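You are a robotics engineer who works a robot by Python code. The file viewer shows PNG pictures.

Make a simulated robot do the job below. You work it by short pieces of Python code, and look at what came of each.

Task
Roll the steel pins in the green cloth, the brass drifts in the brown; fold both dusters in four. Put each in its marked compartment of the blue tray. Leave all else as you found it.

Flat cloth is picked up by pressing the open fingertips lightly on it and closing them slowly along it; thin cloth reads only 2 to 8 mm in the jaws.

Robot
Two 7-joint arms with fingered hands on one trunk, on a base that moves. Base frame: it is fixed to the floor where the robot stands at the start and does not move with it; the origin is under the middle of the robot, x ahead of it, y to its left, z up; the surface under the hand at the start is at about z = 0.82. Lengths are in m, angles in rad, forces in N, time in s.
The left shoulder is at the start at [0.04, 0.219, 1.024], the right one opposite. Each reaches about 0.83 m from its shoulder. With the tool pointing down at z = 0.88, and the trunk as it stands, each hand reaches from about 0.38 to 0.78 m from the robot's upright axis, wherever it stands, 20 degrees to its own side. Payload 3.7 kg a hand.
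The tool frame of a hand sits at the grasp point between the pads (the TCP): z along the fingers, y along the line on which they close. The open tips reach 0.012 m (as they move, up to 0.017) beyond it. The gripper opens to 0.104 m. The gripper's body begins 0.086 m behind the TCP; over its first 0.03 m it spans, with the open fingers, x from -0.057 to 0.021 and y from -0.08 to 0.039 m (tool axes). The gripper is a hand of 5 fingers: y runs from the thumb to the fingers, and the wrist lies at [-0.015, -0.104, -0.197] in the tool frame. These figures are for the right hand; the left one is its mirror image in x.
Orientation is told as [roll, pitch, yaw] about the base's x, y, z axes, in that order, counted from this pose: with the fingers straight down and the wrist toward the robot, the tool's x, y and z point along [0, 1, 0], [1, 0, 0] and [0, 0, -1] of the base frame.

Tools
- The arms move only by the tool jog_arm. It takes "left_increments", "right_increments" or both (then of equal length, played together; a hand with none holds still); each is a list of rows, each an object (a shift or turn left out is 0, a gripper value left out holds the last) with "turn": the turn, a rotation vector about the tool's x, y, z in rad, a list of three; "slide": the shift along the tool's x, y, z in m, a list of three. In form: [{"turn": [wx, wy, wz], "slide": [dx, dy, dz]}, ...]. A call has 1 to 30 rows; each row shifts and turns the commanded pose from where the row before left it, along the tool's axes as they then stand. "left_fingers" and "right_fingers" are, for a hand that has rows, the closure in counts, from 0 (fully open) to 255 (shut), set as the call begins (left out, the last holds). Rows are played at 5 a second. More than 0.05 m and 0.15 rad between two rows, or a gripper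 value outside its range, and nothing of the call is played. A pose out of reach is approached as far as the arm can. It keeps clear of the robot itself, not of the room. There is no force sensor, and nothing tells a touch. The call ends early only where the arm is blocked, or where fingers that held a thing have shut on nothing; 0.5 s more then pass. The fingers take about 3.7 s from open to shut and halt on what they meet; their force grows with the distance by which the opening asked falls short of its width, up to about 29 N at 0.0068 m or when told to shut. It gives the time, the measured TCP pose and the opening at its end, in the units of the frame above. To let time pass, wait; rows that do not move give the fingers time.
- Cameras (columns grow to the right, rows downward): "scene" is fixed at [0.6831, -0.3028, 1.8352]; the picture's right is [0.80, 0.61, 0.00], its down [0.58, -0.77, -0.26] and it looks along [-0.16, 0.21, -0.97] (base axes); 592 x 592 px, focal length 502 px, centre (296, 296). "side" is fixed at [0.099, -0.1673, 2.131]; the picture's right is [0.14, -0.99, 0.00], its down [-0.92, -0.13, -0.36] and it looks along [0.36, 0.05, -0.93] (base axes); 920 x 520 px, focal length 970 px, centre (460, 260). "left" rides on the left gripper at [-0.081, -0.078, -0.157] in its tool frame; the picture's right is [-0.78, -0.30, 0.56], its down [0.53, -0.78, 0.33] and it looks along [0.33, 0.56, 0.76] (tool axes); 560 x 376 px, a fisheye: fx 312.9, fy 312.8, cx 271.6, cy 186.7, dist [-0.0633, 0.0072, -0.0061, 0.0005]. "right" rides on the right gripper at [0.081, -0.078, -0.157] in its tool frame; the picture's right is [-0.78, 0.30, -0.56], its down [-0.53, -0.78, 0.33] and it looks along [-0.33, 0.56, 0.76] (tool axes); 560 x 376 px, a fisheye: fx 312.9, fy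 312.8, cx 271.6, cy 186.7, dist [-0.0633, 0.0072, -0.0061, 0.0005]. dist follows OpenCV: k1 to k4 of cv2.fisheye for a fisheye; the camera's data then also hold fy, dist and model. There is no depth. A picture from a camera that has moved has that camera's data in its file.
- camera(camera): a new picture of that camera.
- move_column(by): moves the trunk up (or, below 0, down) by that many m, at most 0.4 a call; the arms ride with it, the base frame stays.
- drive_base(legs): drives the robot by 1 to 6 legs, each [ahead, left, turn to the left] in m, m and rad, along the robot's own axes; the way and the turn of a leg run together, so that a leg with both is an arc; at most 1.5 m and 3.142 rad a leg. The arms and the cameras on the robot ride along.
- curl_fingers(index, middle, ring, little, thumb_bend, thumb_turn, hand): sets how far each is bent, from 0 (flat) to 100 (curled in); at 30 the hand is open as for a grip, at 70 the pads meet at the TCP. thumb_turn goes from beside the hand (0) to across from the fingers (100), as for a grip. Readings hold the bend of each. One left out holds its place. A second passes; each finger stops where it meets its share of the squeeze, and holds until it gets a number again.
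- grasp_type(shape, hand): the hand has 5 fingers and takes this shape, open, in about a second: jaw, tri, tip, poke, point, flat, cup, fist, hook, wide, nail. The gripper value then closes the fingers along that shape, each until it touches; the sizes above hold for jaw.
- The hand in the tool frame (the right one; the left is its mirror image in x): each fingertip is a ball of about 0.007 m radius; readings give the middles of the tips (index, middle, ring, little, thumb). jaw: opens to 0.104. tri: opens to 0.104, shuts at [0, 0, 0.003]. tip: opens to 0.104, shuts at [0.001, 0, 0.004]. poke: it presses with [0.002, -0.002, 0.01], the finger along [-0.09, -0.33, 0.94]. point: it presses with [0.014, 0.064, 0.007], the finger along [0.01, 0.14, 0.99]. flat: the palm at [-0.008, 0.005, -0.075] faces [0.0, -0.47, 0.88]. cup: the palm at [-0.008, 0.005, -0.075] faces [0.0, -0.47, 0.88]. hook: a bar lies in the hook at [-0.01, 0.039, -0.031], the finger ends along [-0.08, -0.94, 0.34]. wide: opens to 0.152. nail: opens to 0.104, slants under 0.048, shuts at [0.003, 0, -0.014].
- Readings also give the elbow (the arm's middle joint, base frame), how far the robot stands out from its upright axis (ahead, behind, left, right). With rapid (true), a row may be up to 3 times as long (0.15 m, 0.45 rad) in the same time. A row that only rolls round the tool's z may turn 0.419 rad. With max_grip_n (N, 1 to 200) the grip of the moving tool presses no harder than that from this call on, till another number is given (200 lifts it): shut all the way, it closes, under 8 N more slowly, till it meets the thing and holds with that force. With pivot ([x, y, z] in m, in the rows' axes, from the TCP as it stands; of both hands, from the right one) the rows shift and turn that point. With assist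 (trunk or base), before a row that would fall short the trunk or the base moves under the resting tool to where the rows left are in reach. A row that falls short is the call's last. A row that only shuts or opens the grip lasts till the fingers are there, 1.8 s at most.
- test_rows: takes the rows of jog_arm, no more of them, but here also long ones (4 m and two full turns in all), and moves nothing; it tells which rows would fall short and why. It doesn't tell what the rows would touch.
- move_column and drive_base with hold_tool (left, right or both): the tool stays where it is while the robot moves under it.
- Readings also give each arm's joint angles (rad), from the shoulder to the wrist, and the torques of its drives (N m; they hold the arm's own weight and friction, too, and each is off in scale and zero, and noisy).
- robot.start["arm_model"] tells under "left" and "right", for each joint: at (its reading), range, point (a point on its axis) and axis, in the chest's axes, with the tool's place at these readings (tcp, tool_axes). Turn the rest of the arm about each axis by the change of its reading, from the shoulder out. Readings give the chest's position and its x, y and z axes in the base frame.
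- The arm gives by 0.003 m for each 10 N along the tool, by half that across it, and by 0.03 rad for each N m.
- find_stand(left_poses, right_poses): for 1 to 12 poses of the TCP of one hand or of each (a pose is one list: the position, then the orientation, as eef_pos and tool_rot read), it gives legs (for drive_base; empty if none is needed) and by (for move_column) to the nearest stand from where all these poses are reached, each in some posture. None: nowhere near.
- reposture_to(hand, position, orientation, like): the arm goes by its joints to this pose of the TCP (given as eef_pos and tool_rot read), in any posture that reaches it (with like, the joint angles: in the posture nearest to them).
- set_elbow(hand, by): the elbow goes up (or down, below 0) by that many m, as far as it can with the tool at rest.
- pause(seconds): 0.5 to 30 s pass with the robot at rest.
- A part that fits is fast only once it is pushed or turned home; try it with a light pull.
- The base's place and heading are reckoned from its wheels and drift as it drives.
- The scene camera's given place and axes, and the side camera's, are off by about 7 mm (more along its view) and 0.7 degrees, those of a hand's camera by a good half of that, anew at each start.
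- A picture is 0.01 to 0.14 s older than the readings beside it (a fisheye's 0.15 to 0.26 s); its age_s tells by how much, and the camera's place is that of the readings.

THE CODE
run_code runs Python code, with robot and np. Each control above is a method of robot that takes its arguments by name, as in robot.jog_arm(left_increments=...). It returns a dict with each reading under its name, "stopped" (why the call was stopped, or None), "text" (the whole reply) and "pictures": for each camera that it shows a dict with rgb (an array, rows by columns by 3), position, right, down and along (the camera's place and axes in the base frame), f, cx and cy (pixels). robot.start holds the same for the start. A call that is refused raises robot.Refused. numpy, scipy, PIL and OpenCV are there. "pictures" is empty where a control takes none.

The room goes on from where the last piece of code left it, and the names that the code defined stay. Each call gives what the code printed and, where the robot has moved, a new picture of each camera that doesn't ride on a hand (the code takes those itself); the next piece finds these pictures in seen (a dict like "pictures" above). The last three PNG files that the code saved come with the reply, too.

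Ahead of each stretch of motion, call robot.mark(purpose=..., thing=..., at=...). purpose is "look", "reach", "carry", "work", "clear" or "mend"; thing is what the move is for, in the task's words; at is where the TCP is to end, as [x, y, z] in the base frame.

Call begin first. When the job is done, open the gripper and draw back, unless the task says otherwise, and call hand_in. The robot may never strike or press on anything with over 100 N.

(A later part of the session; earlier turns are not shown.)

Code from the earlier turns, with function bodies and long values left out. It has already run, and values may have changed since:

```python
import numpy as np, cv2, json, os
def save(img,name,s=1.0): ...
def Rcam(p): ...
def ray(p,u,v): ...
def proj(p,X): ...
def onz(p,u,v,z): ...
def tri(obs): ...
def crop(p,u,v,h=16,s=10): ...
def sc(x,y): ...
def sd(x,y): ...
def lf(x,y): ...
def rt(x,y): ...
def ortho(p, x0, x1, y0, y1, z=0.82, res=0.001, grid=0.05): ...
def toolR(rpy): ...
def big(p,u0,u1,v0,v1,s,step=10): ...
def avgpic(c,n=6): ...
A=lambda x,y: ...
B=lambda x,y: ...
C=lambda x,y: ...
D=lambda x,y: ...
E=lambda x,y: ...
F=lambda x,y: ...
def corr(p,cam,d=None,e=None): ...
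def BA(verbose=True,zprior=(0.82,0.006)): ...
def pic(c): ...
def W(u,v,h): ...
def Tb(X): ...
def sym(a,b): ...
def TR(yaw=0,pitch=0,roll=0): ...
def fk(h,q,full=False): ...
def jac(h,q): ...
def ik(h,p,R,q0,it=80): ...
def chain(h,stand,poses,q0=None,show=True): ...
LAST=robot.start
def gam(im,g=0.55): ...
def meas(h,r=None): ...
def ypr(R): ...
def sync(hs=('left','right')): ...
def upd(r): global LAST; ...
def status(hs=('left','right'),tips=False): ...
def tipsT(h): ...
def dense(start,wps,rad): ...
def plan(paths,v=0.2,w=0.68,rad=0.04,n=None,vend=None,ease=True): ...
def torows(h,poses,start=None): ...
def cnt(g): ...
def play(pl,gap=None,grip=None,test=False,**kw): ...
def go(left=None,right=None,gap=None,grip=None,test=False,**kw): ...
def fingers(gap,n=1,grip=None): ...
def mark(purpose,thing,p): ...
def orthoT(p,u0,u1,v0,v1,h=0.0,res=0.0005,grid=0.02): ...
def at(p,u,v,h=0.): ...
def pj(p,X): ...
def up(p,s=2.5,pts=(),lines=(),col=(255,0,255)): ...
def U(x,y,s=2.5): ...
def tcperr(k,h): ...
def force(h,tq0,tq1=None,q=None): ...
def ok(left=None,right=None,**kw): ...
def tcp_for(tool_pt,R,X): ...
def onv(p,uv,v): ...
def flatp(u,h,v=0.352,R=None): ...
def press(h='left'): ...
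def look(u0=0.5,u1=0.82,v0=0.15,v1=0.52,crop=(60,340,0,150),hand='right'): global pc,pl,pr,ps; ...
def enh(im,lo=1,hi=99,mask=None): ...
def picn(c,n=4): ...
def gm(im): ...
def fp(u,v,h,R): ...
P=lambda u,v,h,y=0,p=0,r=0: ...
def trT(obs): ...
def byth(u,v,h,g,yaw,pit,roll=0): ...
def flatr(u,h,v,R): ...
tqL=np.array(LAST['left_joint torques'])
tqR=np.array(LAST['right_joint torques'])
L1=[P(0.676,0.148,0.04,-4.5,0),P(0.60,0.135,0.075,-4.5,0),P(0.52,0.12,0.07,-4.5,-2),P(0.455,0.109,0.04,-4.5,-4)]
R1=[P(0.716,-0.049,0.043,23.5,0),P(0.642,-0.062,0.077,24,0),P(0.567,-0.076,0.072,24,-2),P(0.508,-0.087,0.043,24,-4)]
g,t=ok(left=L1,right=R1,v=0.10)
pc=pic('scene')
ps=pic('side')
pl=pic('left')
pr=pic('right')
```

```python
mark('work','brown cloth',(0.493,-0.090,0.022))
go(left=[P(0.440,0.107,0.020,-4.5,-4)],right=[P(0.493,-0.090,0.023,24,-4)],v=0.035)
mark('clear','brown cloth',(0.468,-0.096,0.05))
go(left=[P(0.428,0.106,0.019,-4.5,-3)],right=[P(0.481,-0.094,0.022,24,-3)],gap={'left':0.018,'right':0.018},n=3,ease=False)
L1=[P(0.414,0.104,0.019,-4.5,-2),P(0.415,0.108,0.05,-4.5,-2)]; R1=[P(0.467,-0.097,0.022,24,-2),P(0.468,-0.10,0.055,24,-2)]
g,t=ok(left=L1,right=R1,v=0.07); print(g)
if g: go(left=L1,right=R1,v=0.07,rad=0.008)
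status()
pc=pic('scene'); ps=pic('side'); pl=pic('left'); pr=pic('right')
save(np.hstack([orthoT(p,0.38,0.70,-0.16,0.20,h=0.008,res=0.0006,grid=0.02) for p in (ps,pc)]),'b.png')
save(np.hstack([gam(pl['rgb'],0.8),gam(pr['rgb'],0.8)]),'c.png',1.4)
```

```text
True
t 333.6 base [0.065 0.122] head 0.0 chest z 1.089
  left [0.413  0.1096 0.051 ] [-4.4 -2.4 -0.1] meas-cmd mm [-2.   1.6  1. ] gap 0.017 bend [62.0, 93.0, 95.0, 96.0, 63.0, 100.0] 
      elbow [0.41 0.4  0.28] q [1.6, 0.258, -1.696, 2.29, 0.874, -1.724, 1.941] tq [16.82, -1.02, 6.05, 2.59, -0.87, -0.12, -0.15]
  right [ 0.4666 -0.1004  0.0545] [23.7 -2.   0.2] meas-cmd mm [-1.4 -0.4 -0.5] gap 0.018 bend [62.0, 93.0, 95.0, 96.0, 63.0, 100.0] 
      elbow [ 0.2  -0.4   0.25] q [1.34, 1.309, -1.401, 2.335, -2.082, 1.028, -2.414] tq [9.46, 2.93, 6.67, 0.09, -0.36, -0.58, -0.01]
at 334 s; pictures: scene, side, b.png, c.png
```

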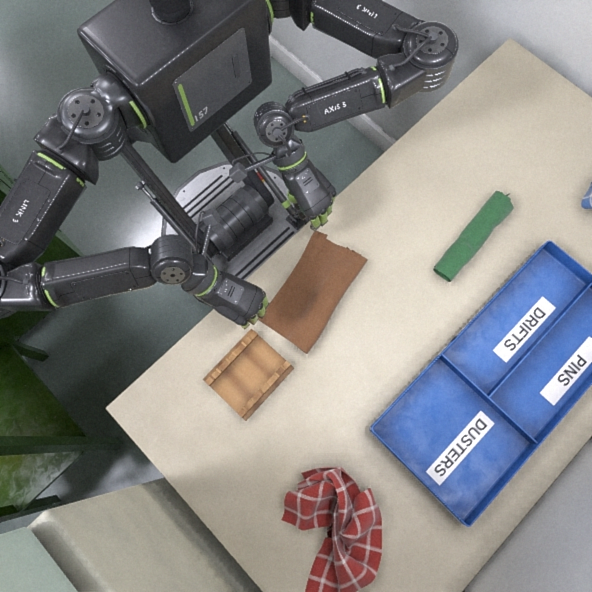

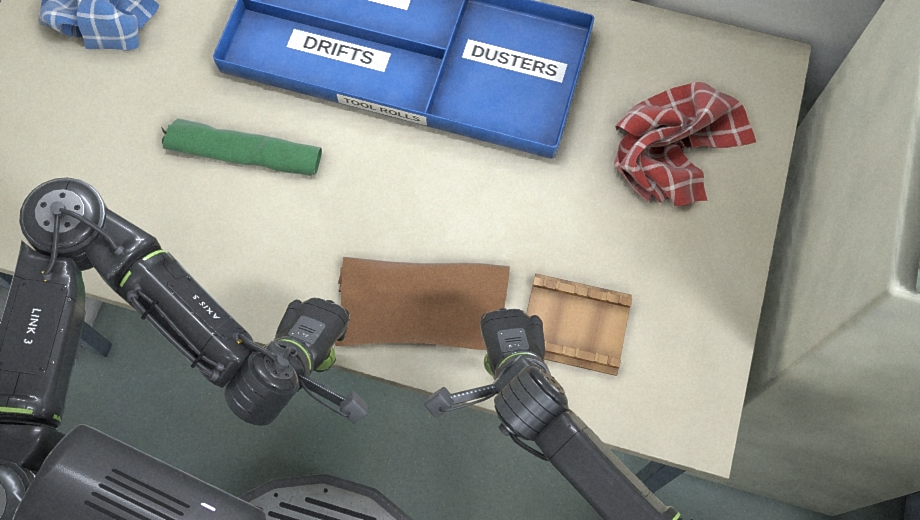

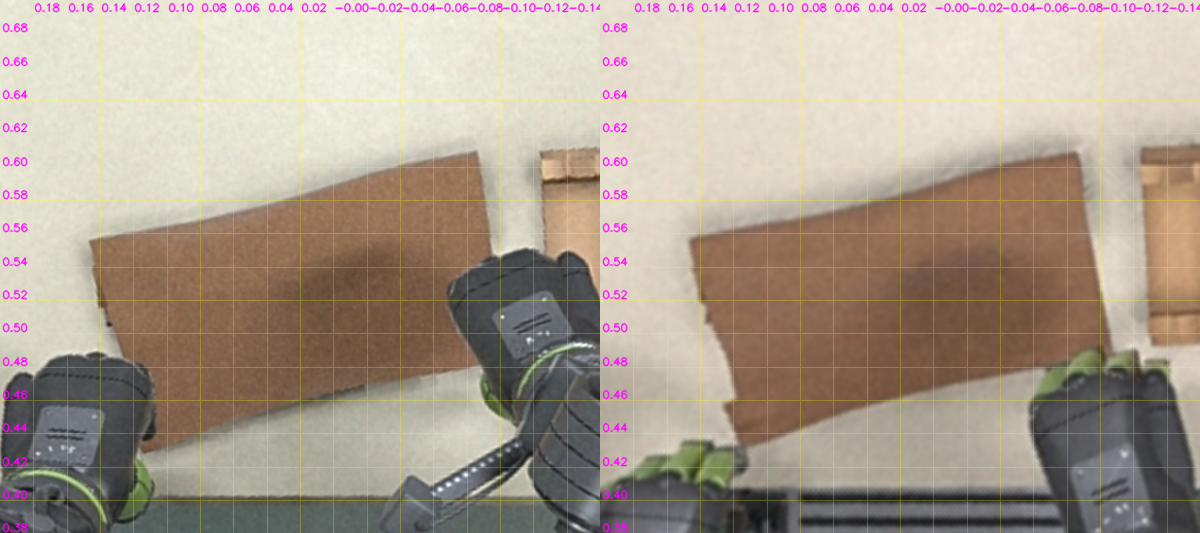

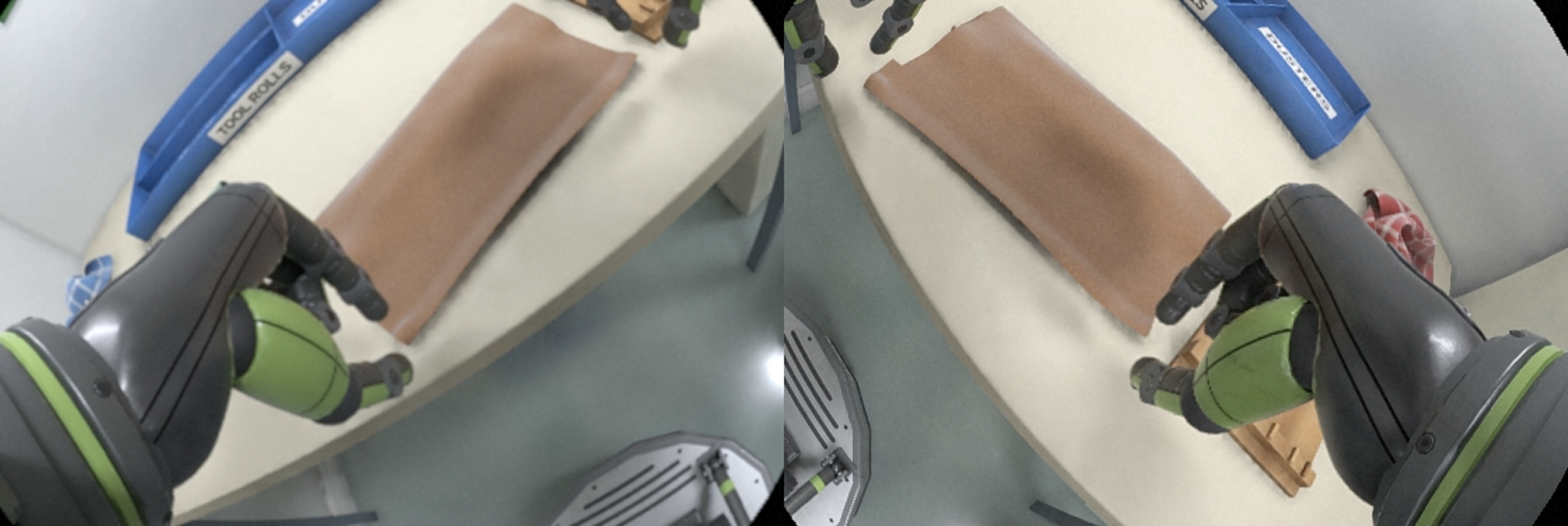

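```python
upd(robot.grasp_type(shape='jaw',hand='right'))
mark('reach','brown cloth',(0.559,0.027,0.04))
L1=[P(0.46,0.19,0.07,-20,0),P(0.55,0.26,0.06,-42,0)]
R1=[P(0.52,-0.03,0.06,18,0),P(0.559,0.027,0.04,15,0)]
g,t=ok(left=L1,right=R1,n=9); print(g)
if g: go(left=L1,right=R1,gap={'right':0.07},n=9)
status(tips=True)
pc=pic('scene'); ps=pic('side'); pl=pic('left'); pr=pic('right')
save(np.hstack([orthoT(p,0.42,0.66,-0.12,0.18,h=0.008,res=0.0005,grid=0.02) for p in (pr,pl)]),'b.png')
save(np.hstack([gam(pl['rgb'],0.8),gam(pr['rgb'],0.8)]),'c.png',1.4)
save(gam(big(pl,230,420,20,170,6,0),0.7),'a.png')
```

```text
True
t 337.6 base [0.065 0.122] head 0.0 chest z 1.088
  left [0.5487 0.2612 0.0592] [-41.9  -0.2  -0.2] meas-cmd mm [-1.3  1.2 -0.8] gap 0.017 bend [62.0, 93.0, 95.0, 96.0, 63.0, 100.0] 
      elbow [0.31 0.58 0.29] q [1.669, 0.913, -1.733, 1.943, 1.365, -0.853, 0.389] tq [17.27, -1.89, 7.55, 2.58, -0.41, 0.98, -0.2]
      tips [[0.5602, 0.2506, 0.0553], [0.5521, 0.2708, 0.1066], [0.5608, 0.285, 0.1134], [0.5649, 0.2938, 0.1209], [0.5355, 0.2713, 0.056]]
  right [0.559  0.0272 0.0401] [15.   0.2  0. ] meas-cmd mm [-0.   0.2  0.1] gap 0.071 bend [43.0, 43.0, 43.0, 43.0, 43.0, 99.0] 
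      elbow [ 0.35 -0.29  0.22] q [1.388, 0.705, -1.447, 1.976, -2.251, 1.288, -2.082] tq [14.49, 1.41, 7.18, 0.53, -0.66, -0.37, 0.04]
      tips [[0.5982, 0.0435, 0.0356], [0.6025, 0.0271, 0.0367], [0.607, 0.0119, 0.0396], [0.6131, -0.0014, 0.0533], [0.5166, 0.0158, 0.0373]]
at 338 s; pictures: scene, side, b.png, c.png, a.png
```

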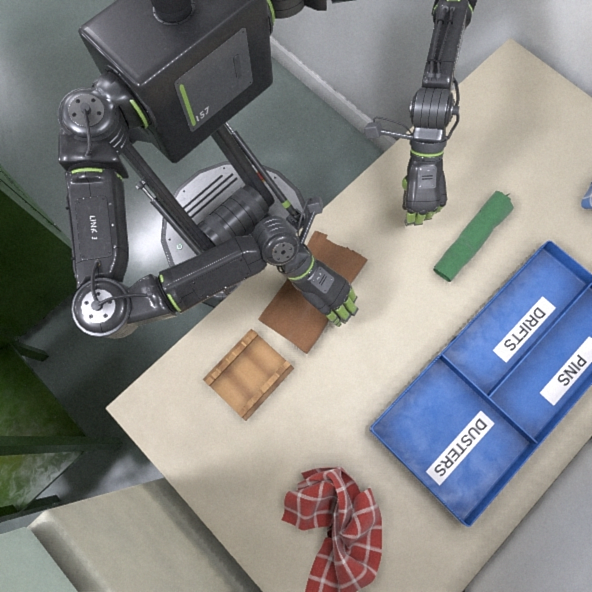

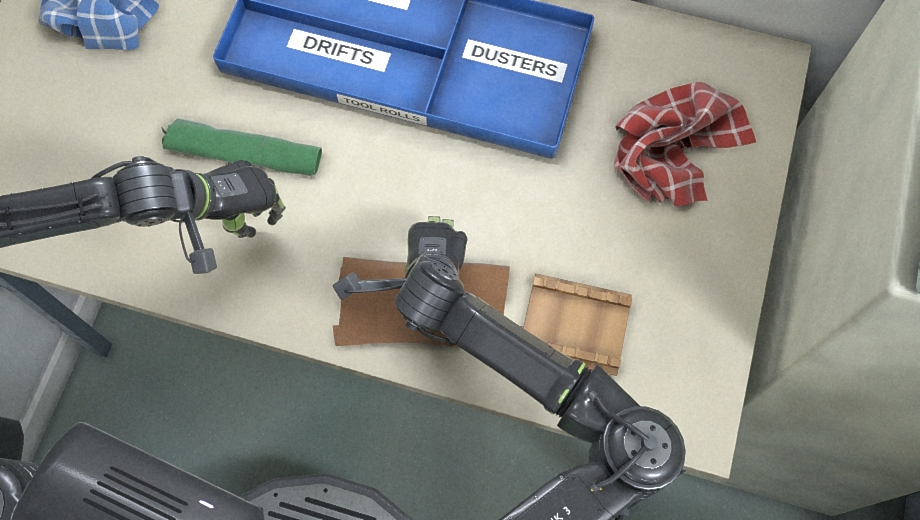

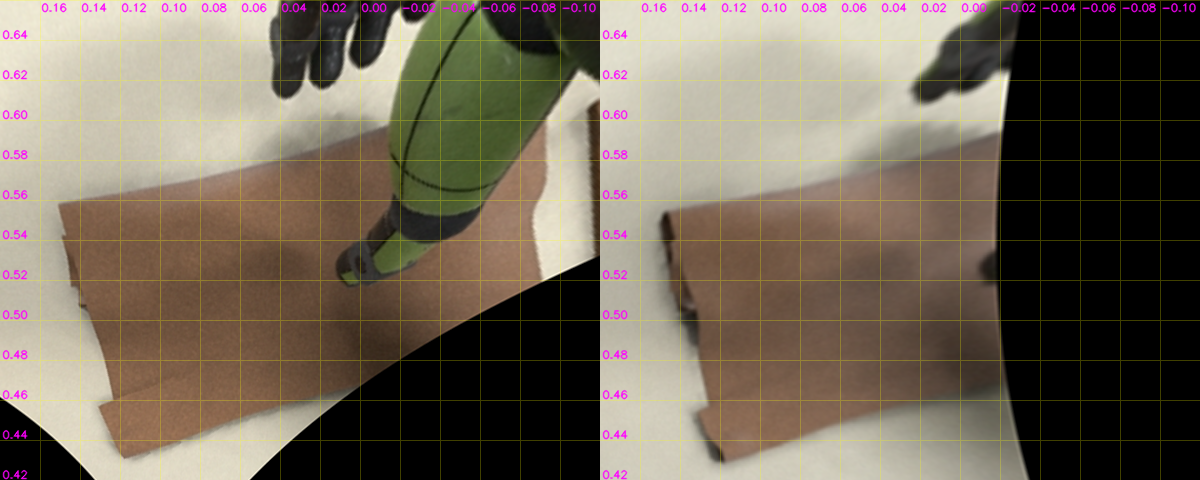

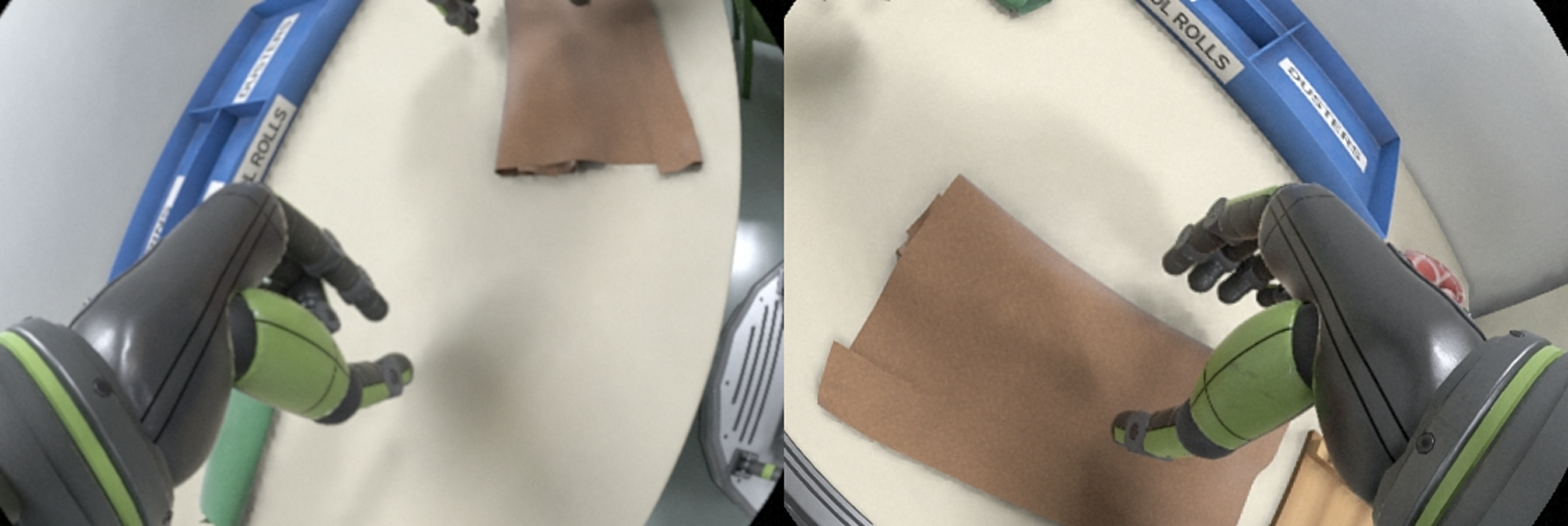

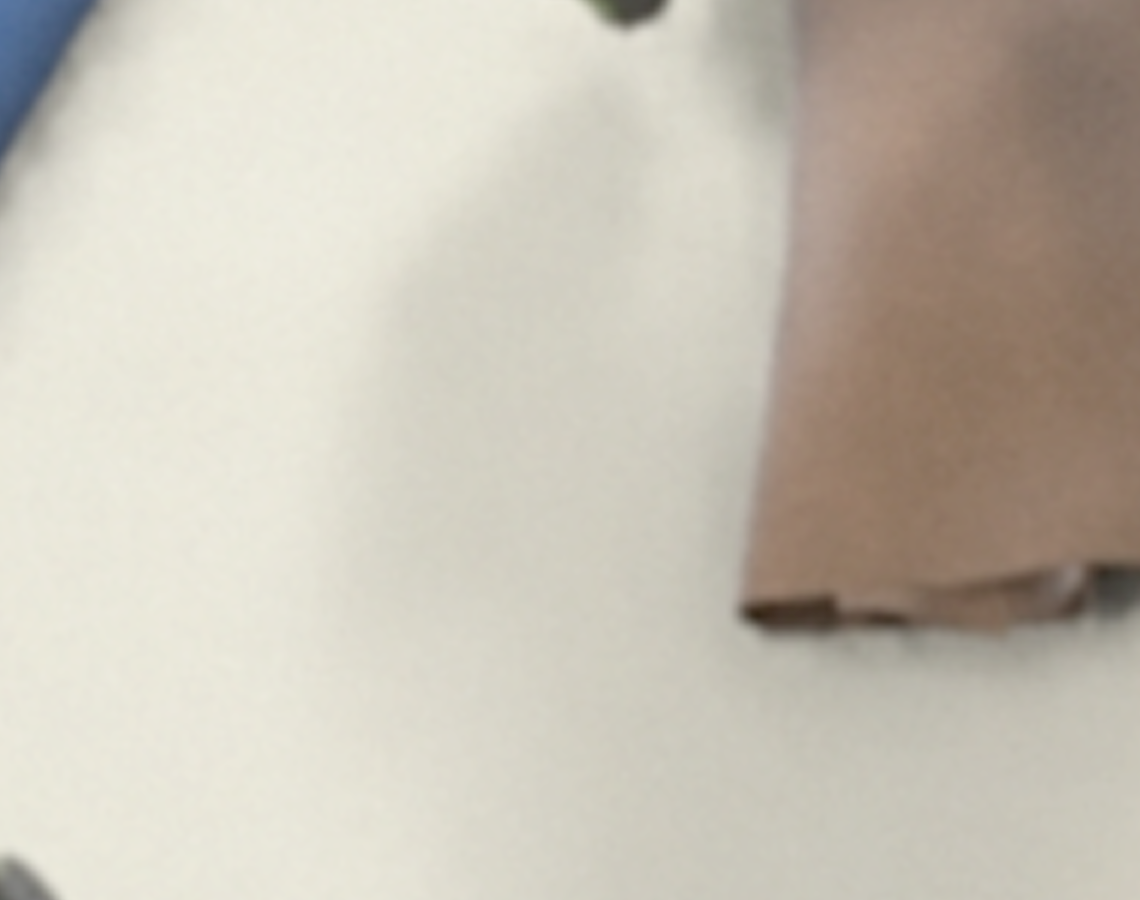

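```python
tqR=np.array(LAST['right_joint torques'])
go(right=[P(0.560,0.027,0.0135,15,-0.5)],v=0.04,vend=0.025)
status(['right']); print(np.round(force('right',tqR),1))
mark('work','brown cloth',(0.560,0.027,0.0135))
fingers({'right':0.0},n=4,grip=20)
status(['right'],tips=True)
pl=pic('left'); pr=pic('right')
save(np.hstack([gam(big(pl,300,520,0,150,4,0),0.7),gam(big(pr,120,340,180,330,4,0),0.7)]),'a.png')
save(np.hstack([gam(pl['rgb'],0.8),gam(pr['rgb'],0.8)]),'c.png',1.4)
```

```text
t 338.9 base [0.065 0.122] head 0.0 chest z 1.088
  right [0.5603 0.0268 0.0151] [15.  -0.6 -0.3] meas-cmd mm [ 0.3 -0.2  1.6] gap 0.0706 bend [43.0, 44.0, 43.0, 43.0, 43.0, 99.0] 
      elbow [ 0.35 -0.29  0.21] q [1.335, 0.705, -1.475, 1.967, -2.33, 1.244, -2.061] tq [13.13, 0.82, 6.05, 0.84, -0.46, -0.26, 0.04]
[ 0.6 -1.   2.7]
t 342.7 base [0.065 0.122] head 0.0 chest z 1.088
  right [0.561  0.0274 0.0183] [15.  -0.8 -0.2] meas-cmd mm [1.  0.4 4.8] gap 0.0223 bend [64.0, 66.0, 70.0, 71.0, 55.0, 99.0] 
      elbow [ 0.35 -0.29  0.21] q [1.34, 0.705, -1.471, 1.965, -2.327, 1.244, -2.063] tq [10.04, 1.09, 4.01, 0.25, -0.07, 0.08, -0.01]
      tips [[0.5732, 0.0368, 0.0142], [0.576, 0.0204, 0.0149], [0.5764, 0.0026, 0.017], [0.5783, -0.0131, 0.0307], [0.5243, 0.0189, 0.0139]]
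at 343 s; pictures: scene, side, a.png, c.png
```

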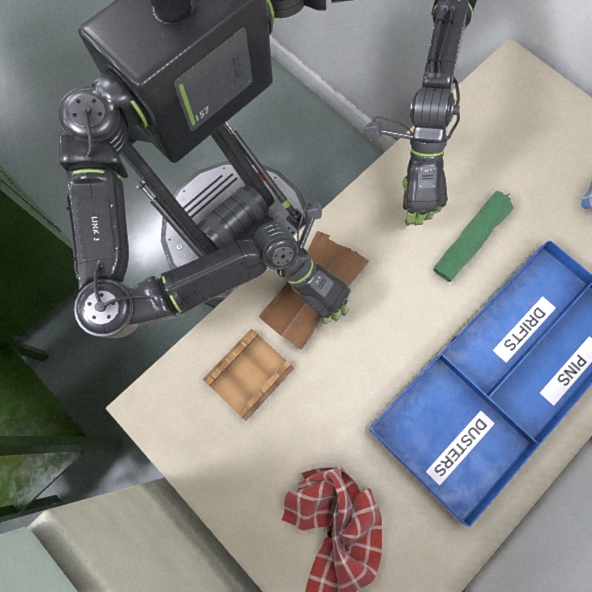

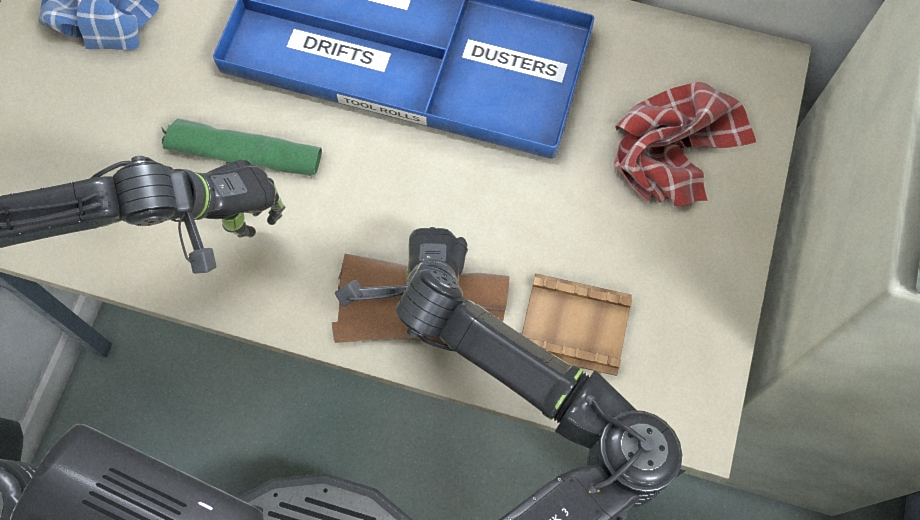

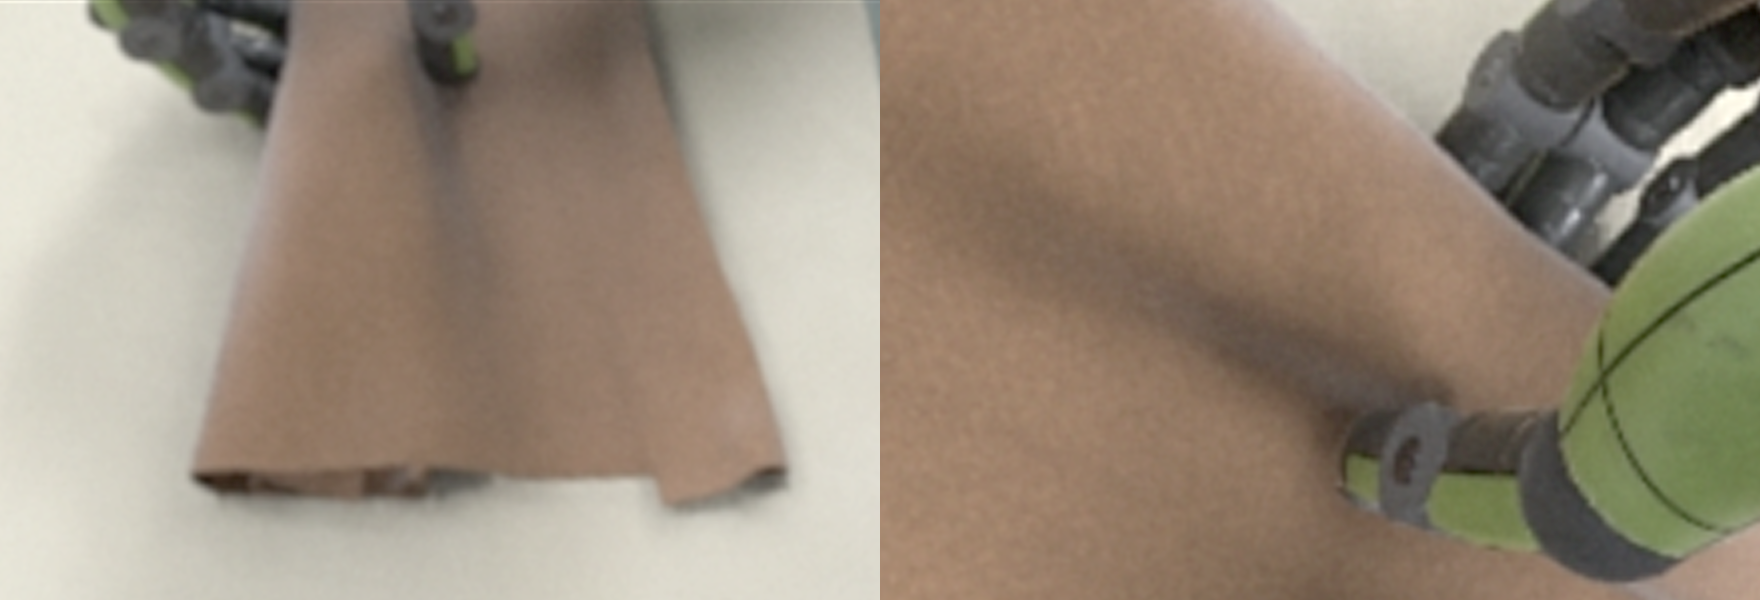

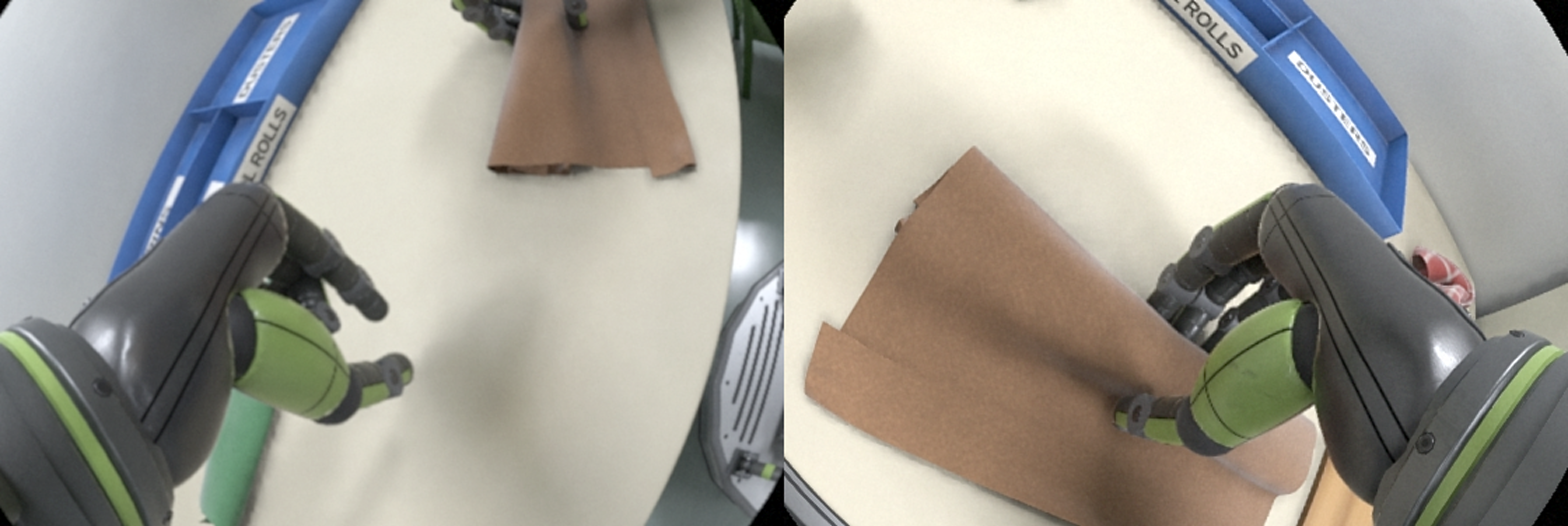

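```python
mark('mend','brown cloth',(0.545,-0.085,0.06))
go(right=[P(0.556,0.026,0.02,15,-0.5)],gap={'right':0.075},n=6)
go(right=[P(0.556,0.022,0.05,15,0),P(0.548,-0.085,0.06,22,0)],left=[P(0.52,0.16,0.06,-15,0)],gap={'left':0.03},v=0.15,rad=0.02)
upd(robot.grasp_type(shape='tip',hand='right'))
status()
pc=picn('scene',3); ps=picn('side',3); pl=picn('left',2); pr=picn('right',2)
save(np.hstack([orthoT(p,0.42,0.64,-0.14,0.18,h=0.006,res=0.0004,grid=0.02) for p in (pl,pr)]),'b.png')
save(np.hstack([orthoT(p,0.42,0.64,-0.14,0.18,h=0.006,res=0.0004,grid=0.02) for p in (ps,pc)]),'a.png')
save(np.hstack([gam(pl['rgb'],0.8),gam(pr['rgb'],0.8)]),'c.png',1.4)
```

```text
t 347.6 base [0.065 0.122] head 0.0 chest z 1.088
  left [0.5189 0.1613 0.0601] [-15.   -0.1   0. ] meas-cmd mm [-1.1  1.3  0.1] gap 0.0281 bend [58.0, 93.0, 95.0, 96.0, 58.0, 100.0] 
      elbow [0.38 0.49 0.29] q [1.665, 0.555, -1.71, 2.065, 0.958, -1.279, 1.375] tq [19.08, -1.57, 7.39, 2.7, -0.87, 0.34, -0.1]
  right [ 0.5473 -0.0857  0.0601] [22.1 -0.2  0. ] meas-cmd mm [-0.7 -0.7  0.1] gap 0.0955 bend [31.0, 90.0, 92.0, 93.0, 34.0, 98.0] 
      elbow [ 0.27 -0.37  0.24] q [1.393, 1.072, -1.389, 2.035, -2.012, 1.089, -2.492] tq [12.29, 1.82, 7.2, 0.0, -0.38, -0.58, 0.01]
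at 348 s; pictures: scene, side, b.png, a.png, c.png
```

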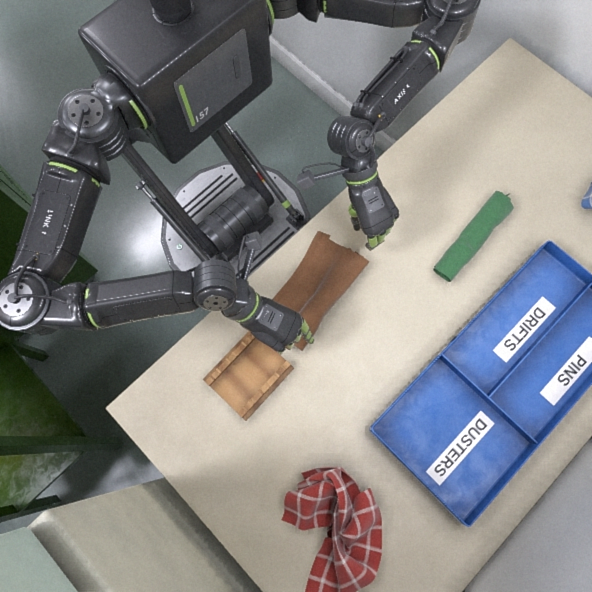

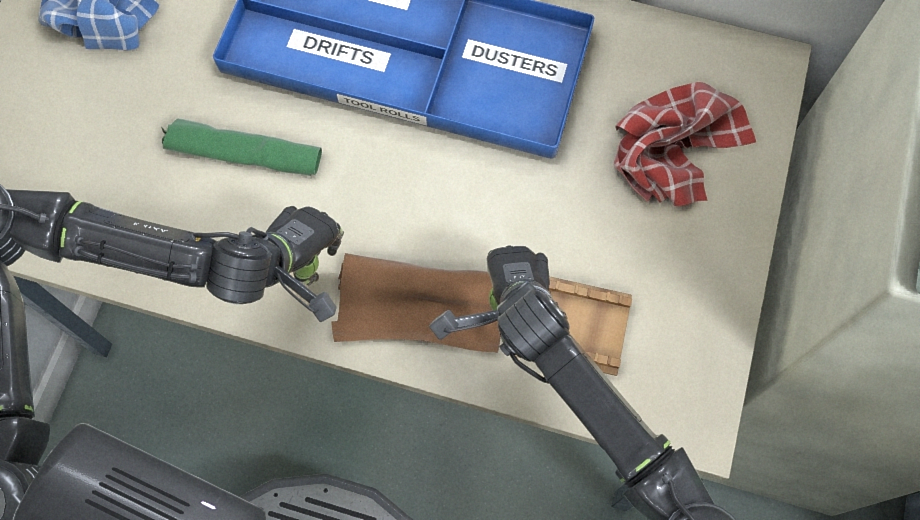

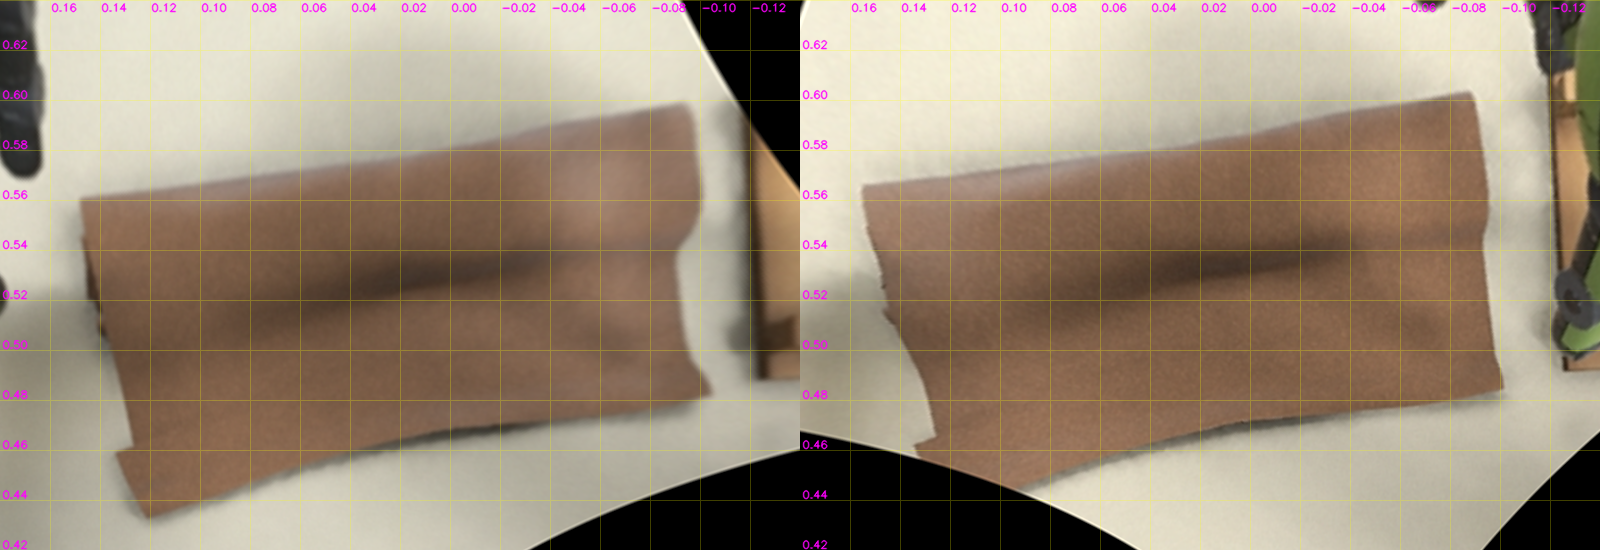

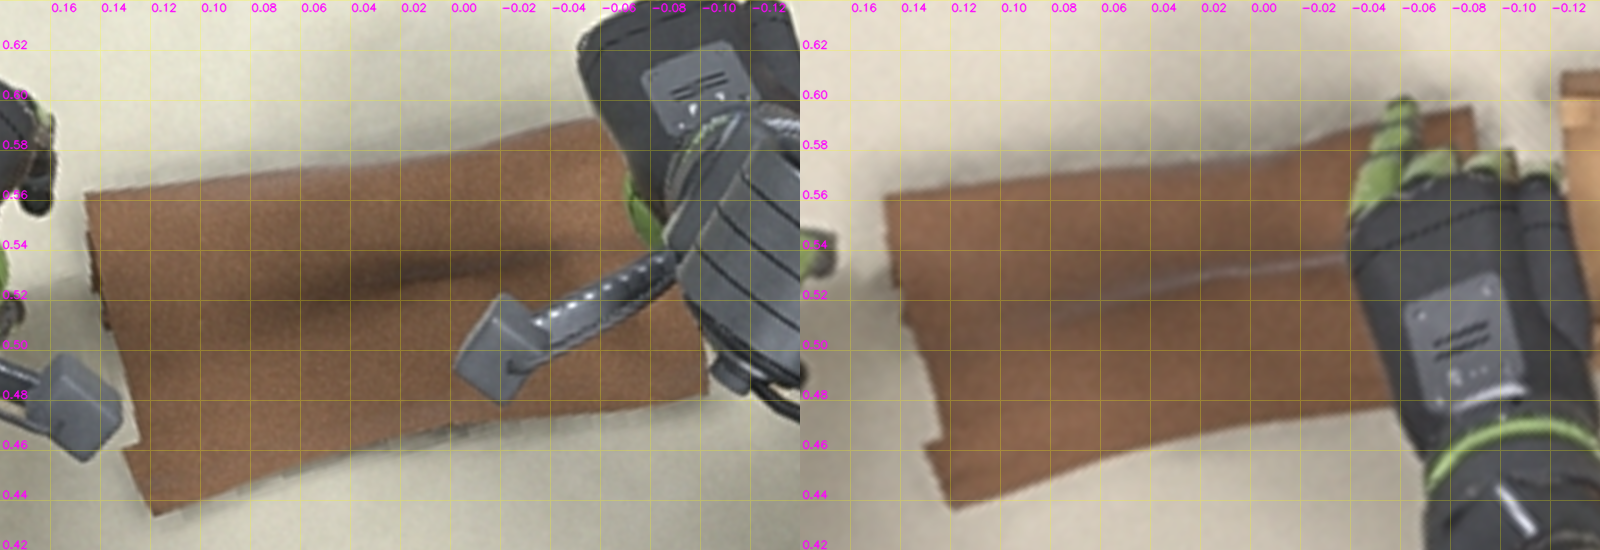

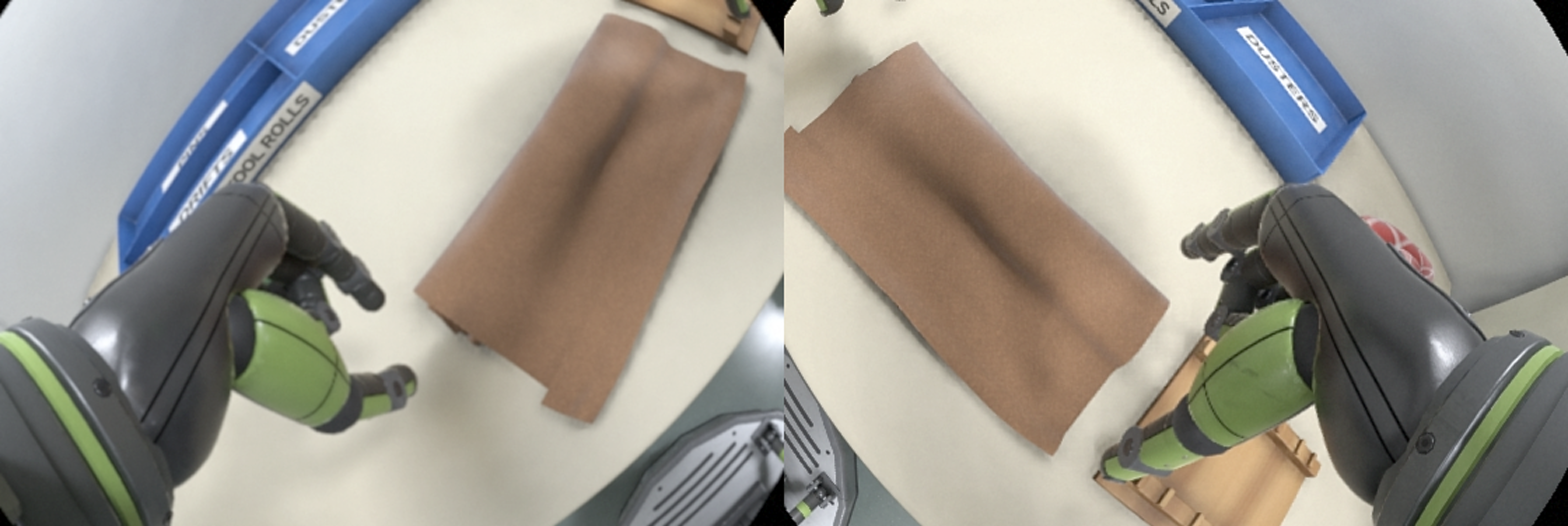

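```python
mark('reach','brown cloth',(0.553,-0.077,0.016))
L1=[P(0.516,0.124,0.045,0,-3),P(0.516,0.124,0.032,0,-3)]
R1=[P(0.553,-0.077,0.048,19,-3.5),P(0.553,-0.077,0.035,19,-3.5)]
go(left=L1,right=R1,gap={'left':0.03,'right':0.03},n=13,rad=0.01)
status(tips=True)
tqL=np.array(LAST['left_joint torques']); tqR=np.array(LAST['right_joint torques'])
go(left=[P(0.516,0.124,0.0108,0,-3)],right=[P(0.553,-0.077,0.0138,19,-3.5)],v=0.03)
status(tips=True); print(np.round(force('left',tqL),1),np.round(force('right',tqR),1))
pl=pic('left'); pr=pic('right')
save(np.hstack([gam(big(pl,200,400,170,330,4,0),0.7),gam(big(pr,160,360,170,330,4,0),0.7)]),'b.png')
save(np.hstack([gam(pl['rgb'],0.8),gam(pr['rgb'],0.8)]),'c.png',1.4)
```

```text
t 351.1 base [0.065 0.122] head 0.0 chest z 1.090
  left [0.5155 0.1255 0.0326] [-0.2 -3.   0.1] meas-cmd mm [-0.5  1.5  0.6] gap 0.0281 bend [58.0, 93.0, 95.0, 96.0, 58.0, 100.0] 
      elbow [0.41 0.43 0.27] q [1.593, 0.346, -1.749, 2.009, 0.819, -1.506, 1.745] tq [19.45, -1.52, 7.07, 2.09, -1.05, 0.07, -0.09]
      tips [[0.5374, 0.1251, 0.0301], [0.5093, 0.1347, 0.0798], [0.506, 0.1511, 0.0865], [0.5029, 0.1603, 0.0939], [0.493, 0.1256, 0.029]]
  right [ 0.5531 -0.0781  0.0353] [18.9 -3.3 -0.1] meas-cmd mm [ 0.1 -1.1  0.3] gap 0.0312 bend [58.0, 93.0, 95.0, 96.0, 59.0, 100.0] 
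      elbow [ 0.27 -0.36  0.23] q [1.316, 1.056, -1.412, 2.058, -2.194, 1.037, -2.349] tq [12.31, 1.72, 7.07, 0.52, -0.47, -0.5, 0.01]
      tips [[0.5734, -0.0705, 0.0324], [0.5495, -0.0885, 0.0821], [0.5512, -0.1041, 0.0908], [0.554, -0.1168, 0.0964], [0.5309, -0.0855, 0.0312]]
t 352.4 base [0.065 0.122] head 0.0 chest z 1.087
  left [0.5148 0.1254 0.0134] [-0.1 -3.1 -0. ] meas-cmd mm [-1.2  1.4  2.6] gap 0.0283 bend [58.0, 93.0, 95.0, 96.0, 58.0, 100.0] 
      elbow [0.41 0.43 0.27] q [1.578, 0.337, -1.792, 1.997, 0.784, -1.477, 1.772] tq [17.23, -0.81, 6.15, 2.36, -0.62, 0.06, -0.27]
      tips [[0.5367, 0.125, 0.0109], [0.5086, 0.1346, 0.0605], [0.5053, 0.1511, 0.0673], [0.5021, 0.1604, 0.0746], [0.4923, 0.1255, 0.0098]]
  right [ 0.5522 -0.0773  0.0166] [19.1 -3.4 -0.1] meas-cmd mm [-0.8 -0.3  2.8] gap 0.0314 bend [58.0, 93.0, 95.0, 96.0, 59.0, 100.0] 
      elbow [ 0.27 -0.36  0.22] q [1.279, 1.049, -1.426, 2.046, -2.239, 1.007, -2.335] tq [10.58, 1.82, 5.48, 0.25, -0.24, -0.17, -0.05]
      tips [[0.5725, -0.0697, 0.0138], [0.5485, -0.0878, 0.0634], [0.5502, -0.1035, 0.072], [0.553, -0.1161, 0.0776], [0.5314, -0.0844, 0.0119]]
[ 0.8 -1.   3.6] [0.1 0.1 3.8]
at 352 s; pictures: scene, side, b.png, c.png
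```

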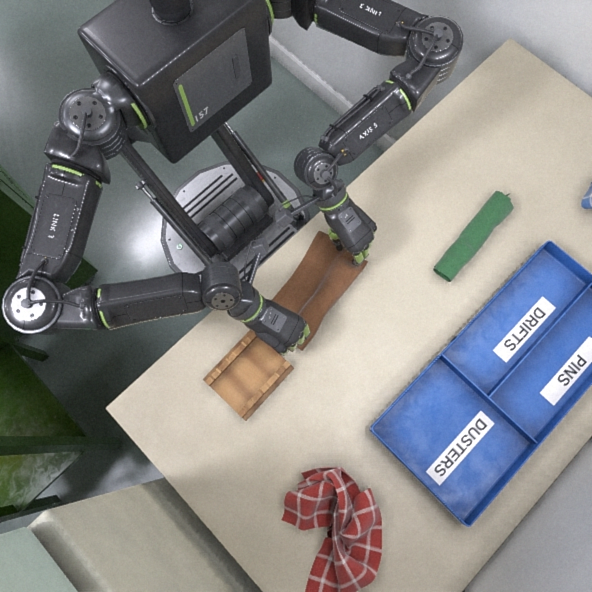

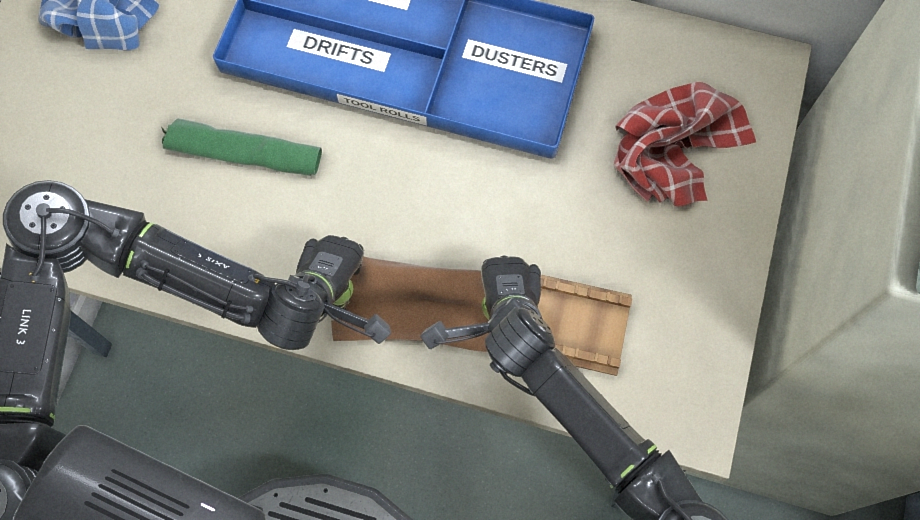

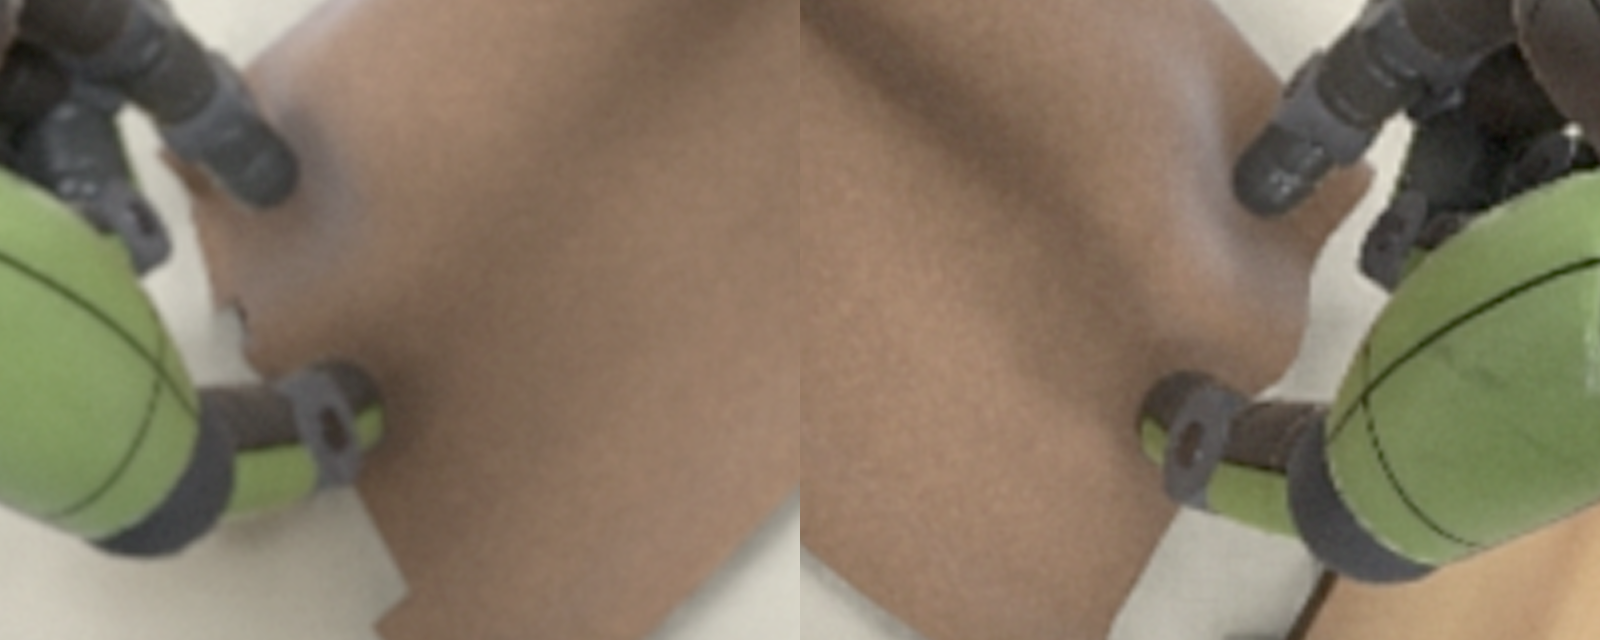

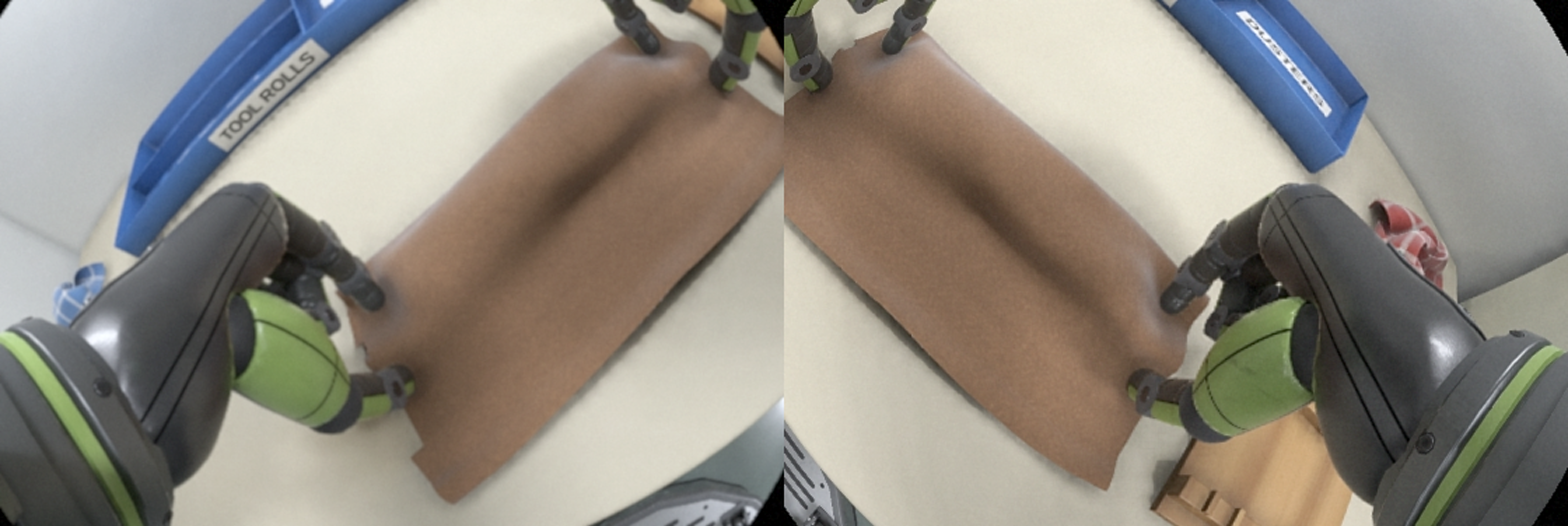

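```python
mark('work','brown cloth',(0.561,-0.074,0.0125))
go(left=[P(0.5245,0.124,0.0093,0,-3)],right=[P(0.561,-0.0742,0.0125,19,-3.5)],gap={'left':0.0,'right':0.0},grip=18,n=7,ease=False)
status(tips=True)
pl=picn('left',3); pr=picn('right',3)
save(np.hstack([gam(big(pl,200,400,170,330,4,0),0.7),gam(big(pr,160,360,170,330,4,0),0.7)]),'b.png')
save(np.hstack([gam(pl['rgb'],0.8),gam(pr['rgb'],0.8)]),'c.png',1.4)
```

```text
t 354.3 base [0.065 0.122] head 0.0 chest z 1.087
  left [0.5236 0.1247 0.0132] [-0.3 -3.2 -0.1] meas-cmd mm [-0.9  0.7  3.9] gap 0.0 bend [70.0, 95.0, 97.0, 98.0, 68.0, 100.0] 
      elbow [0.41 0.43 0.26] q [1.576, 0.337, -1.787, 1.965, 0.787, -1.456, 1.749] tq [15.44, -1.08, 4.28, 2.92, -0.27, -0.02, -0.24]
      tips [[0.5257, 0.1224, 0.0087], [0.5171, 0.1335, 0.0632], [0.5132, 0.1497, 0.0703], [0.5125, 0.1607, 0.0766], [0.5117, 0.1259, 0.0096]]
  right [ 0.5617 -0.0743  0.0164] [19.1 -3.7 -0.1] meas-cmd mm [ 0.7 -0.1  3.9] gap 0.0 bend [68.0, 93.0, 95.0, 96.0, 67.0, 100.0] 
      elbow [ 0.28 -0.36  0.22] q [1.318, 1.03, -1.466, 2.014, -2.232, 0.984, -2.33] tq [9.76, 2.01, 4.55, 0.1, -0.06, 0.14, -0.08]
      tips [[0.565, -0.0711, 0.013], [0.5578, -0.0848, 0.0631], [0.5595, -0.1005, 0.0717], [0.5623, -0.1132, 0.0774], [0.5503, -0.078, 0.0126]]
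at 354 s; pictures: scene, side, b.png, c.png
```

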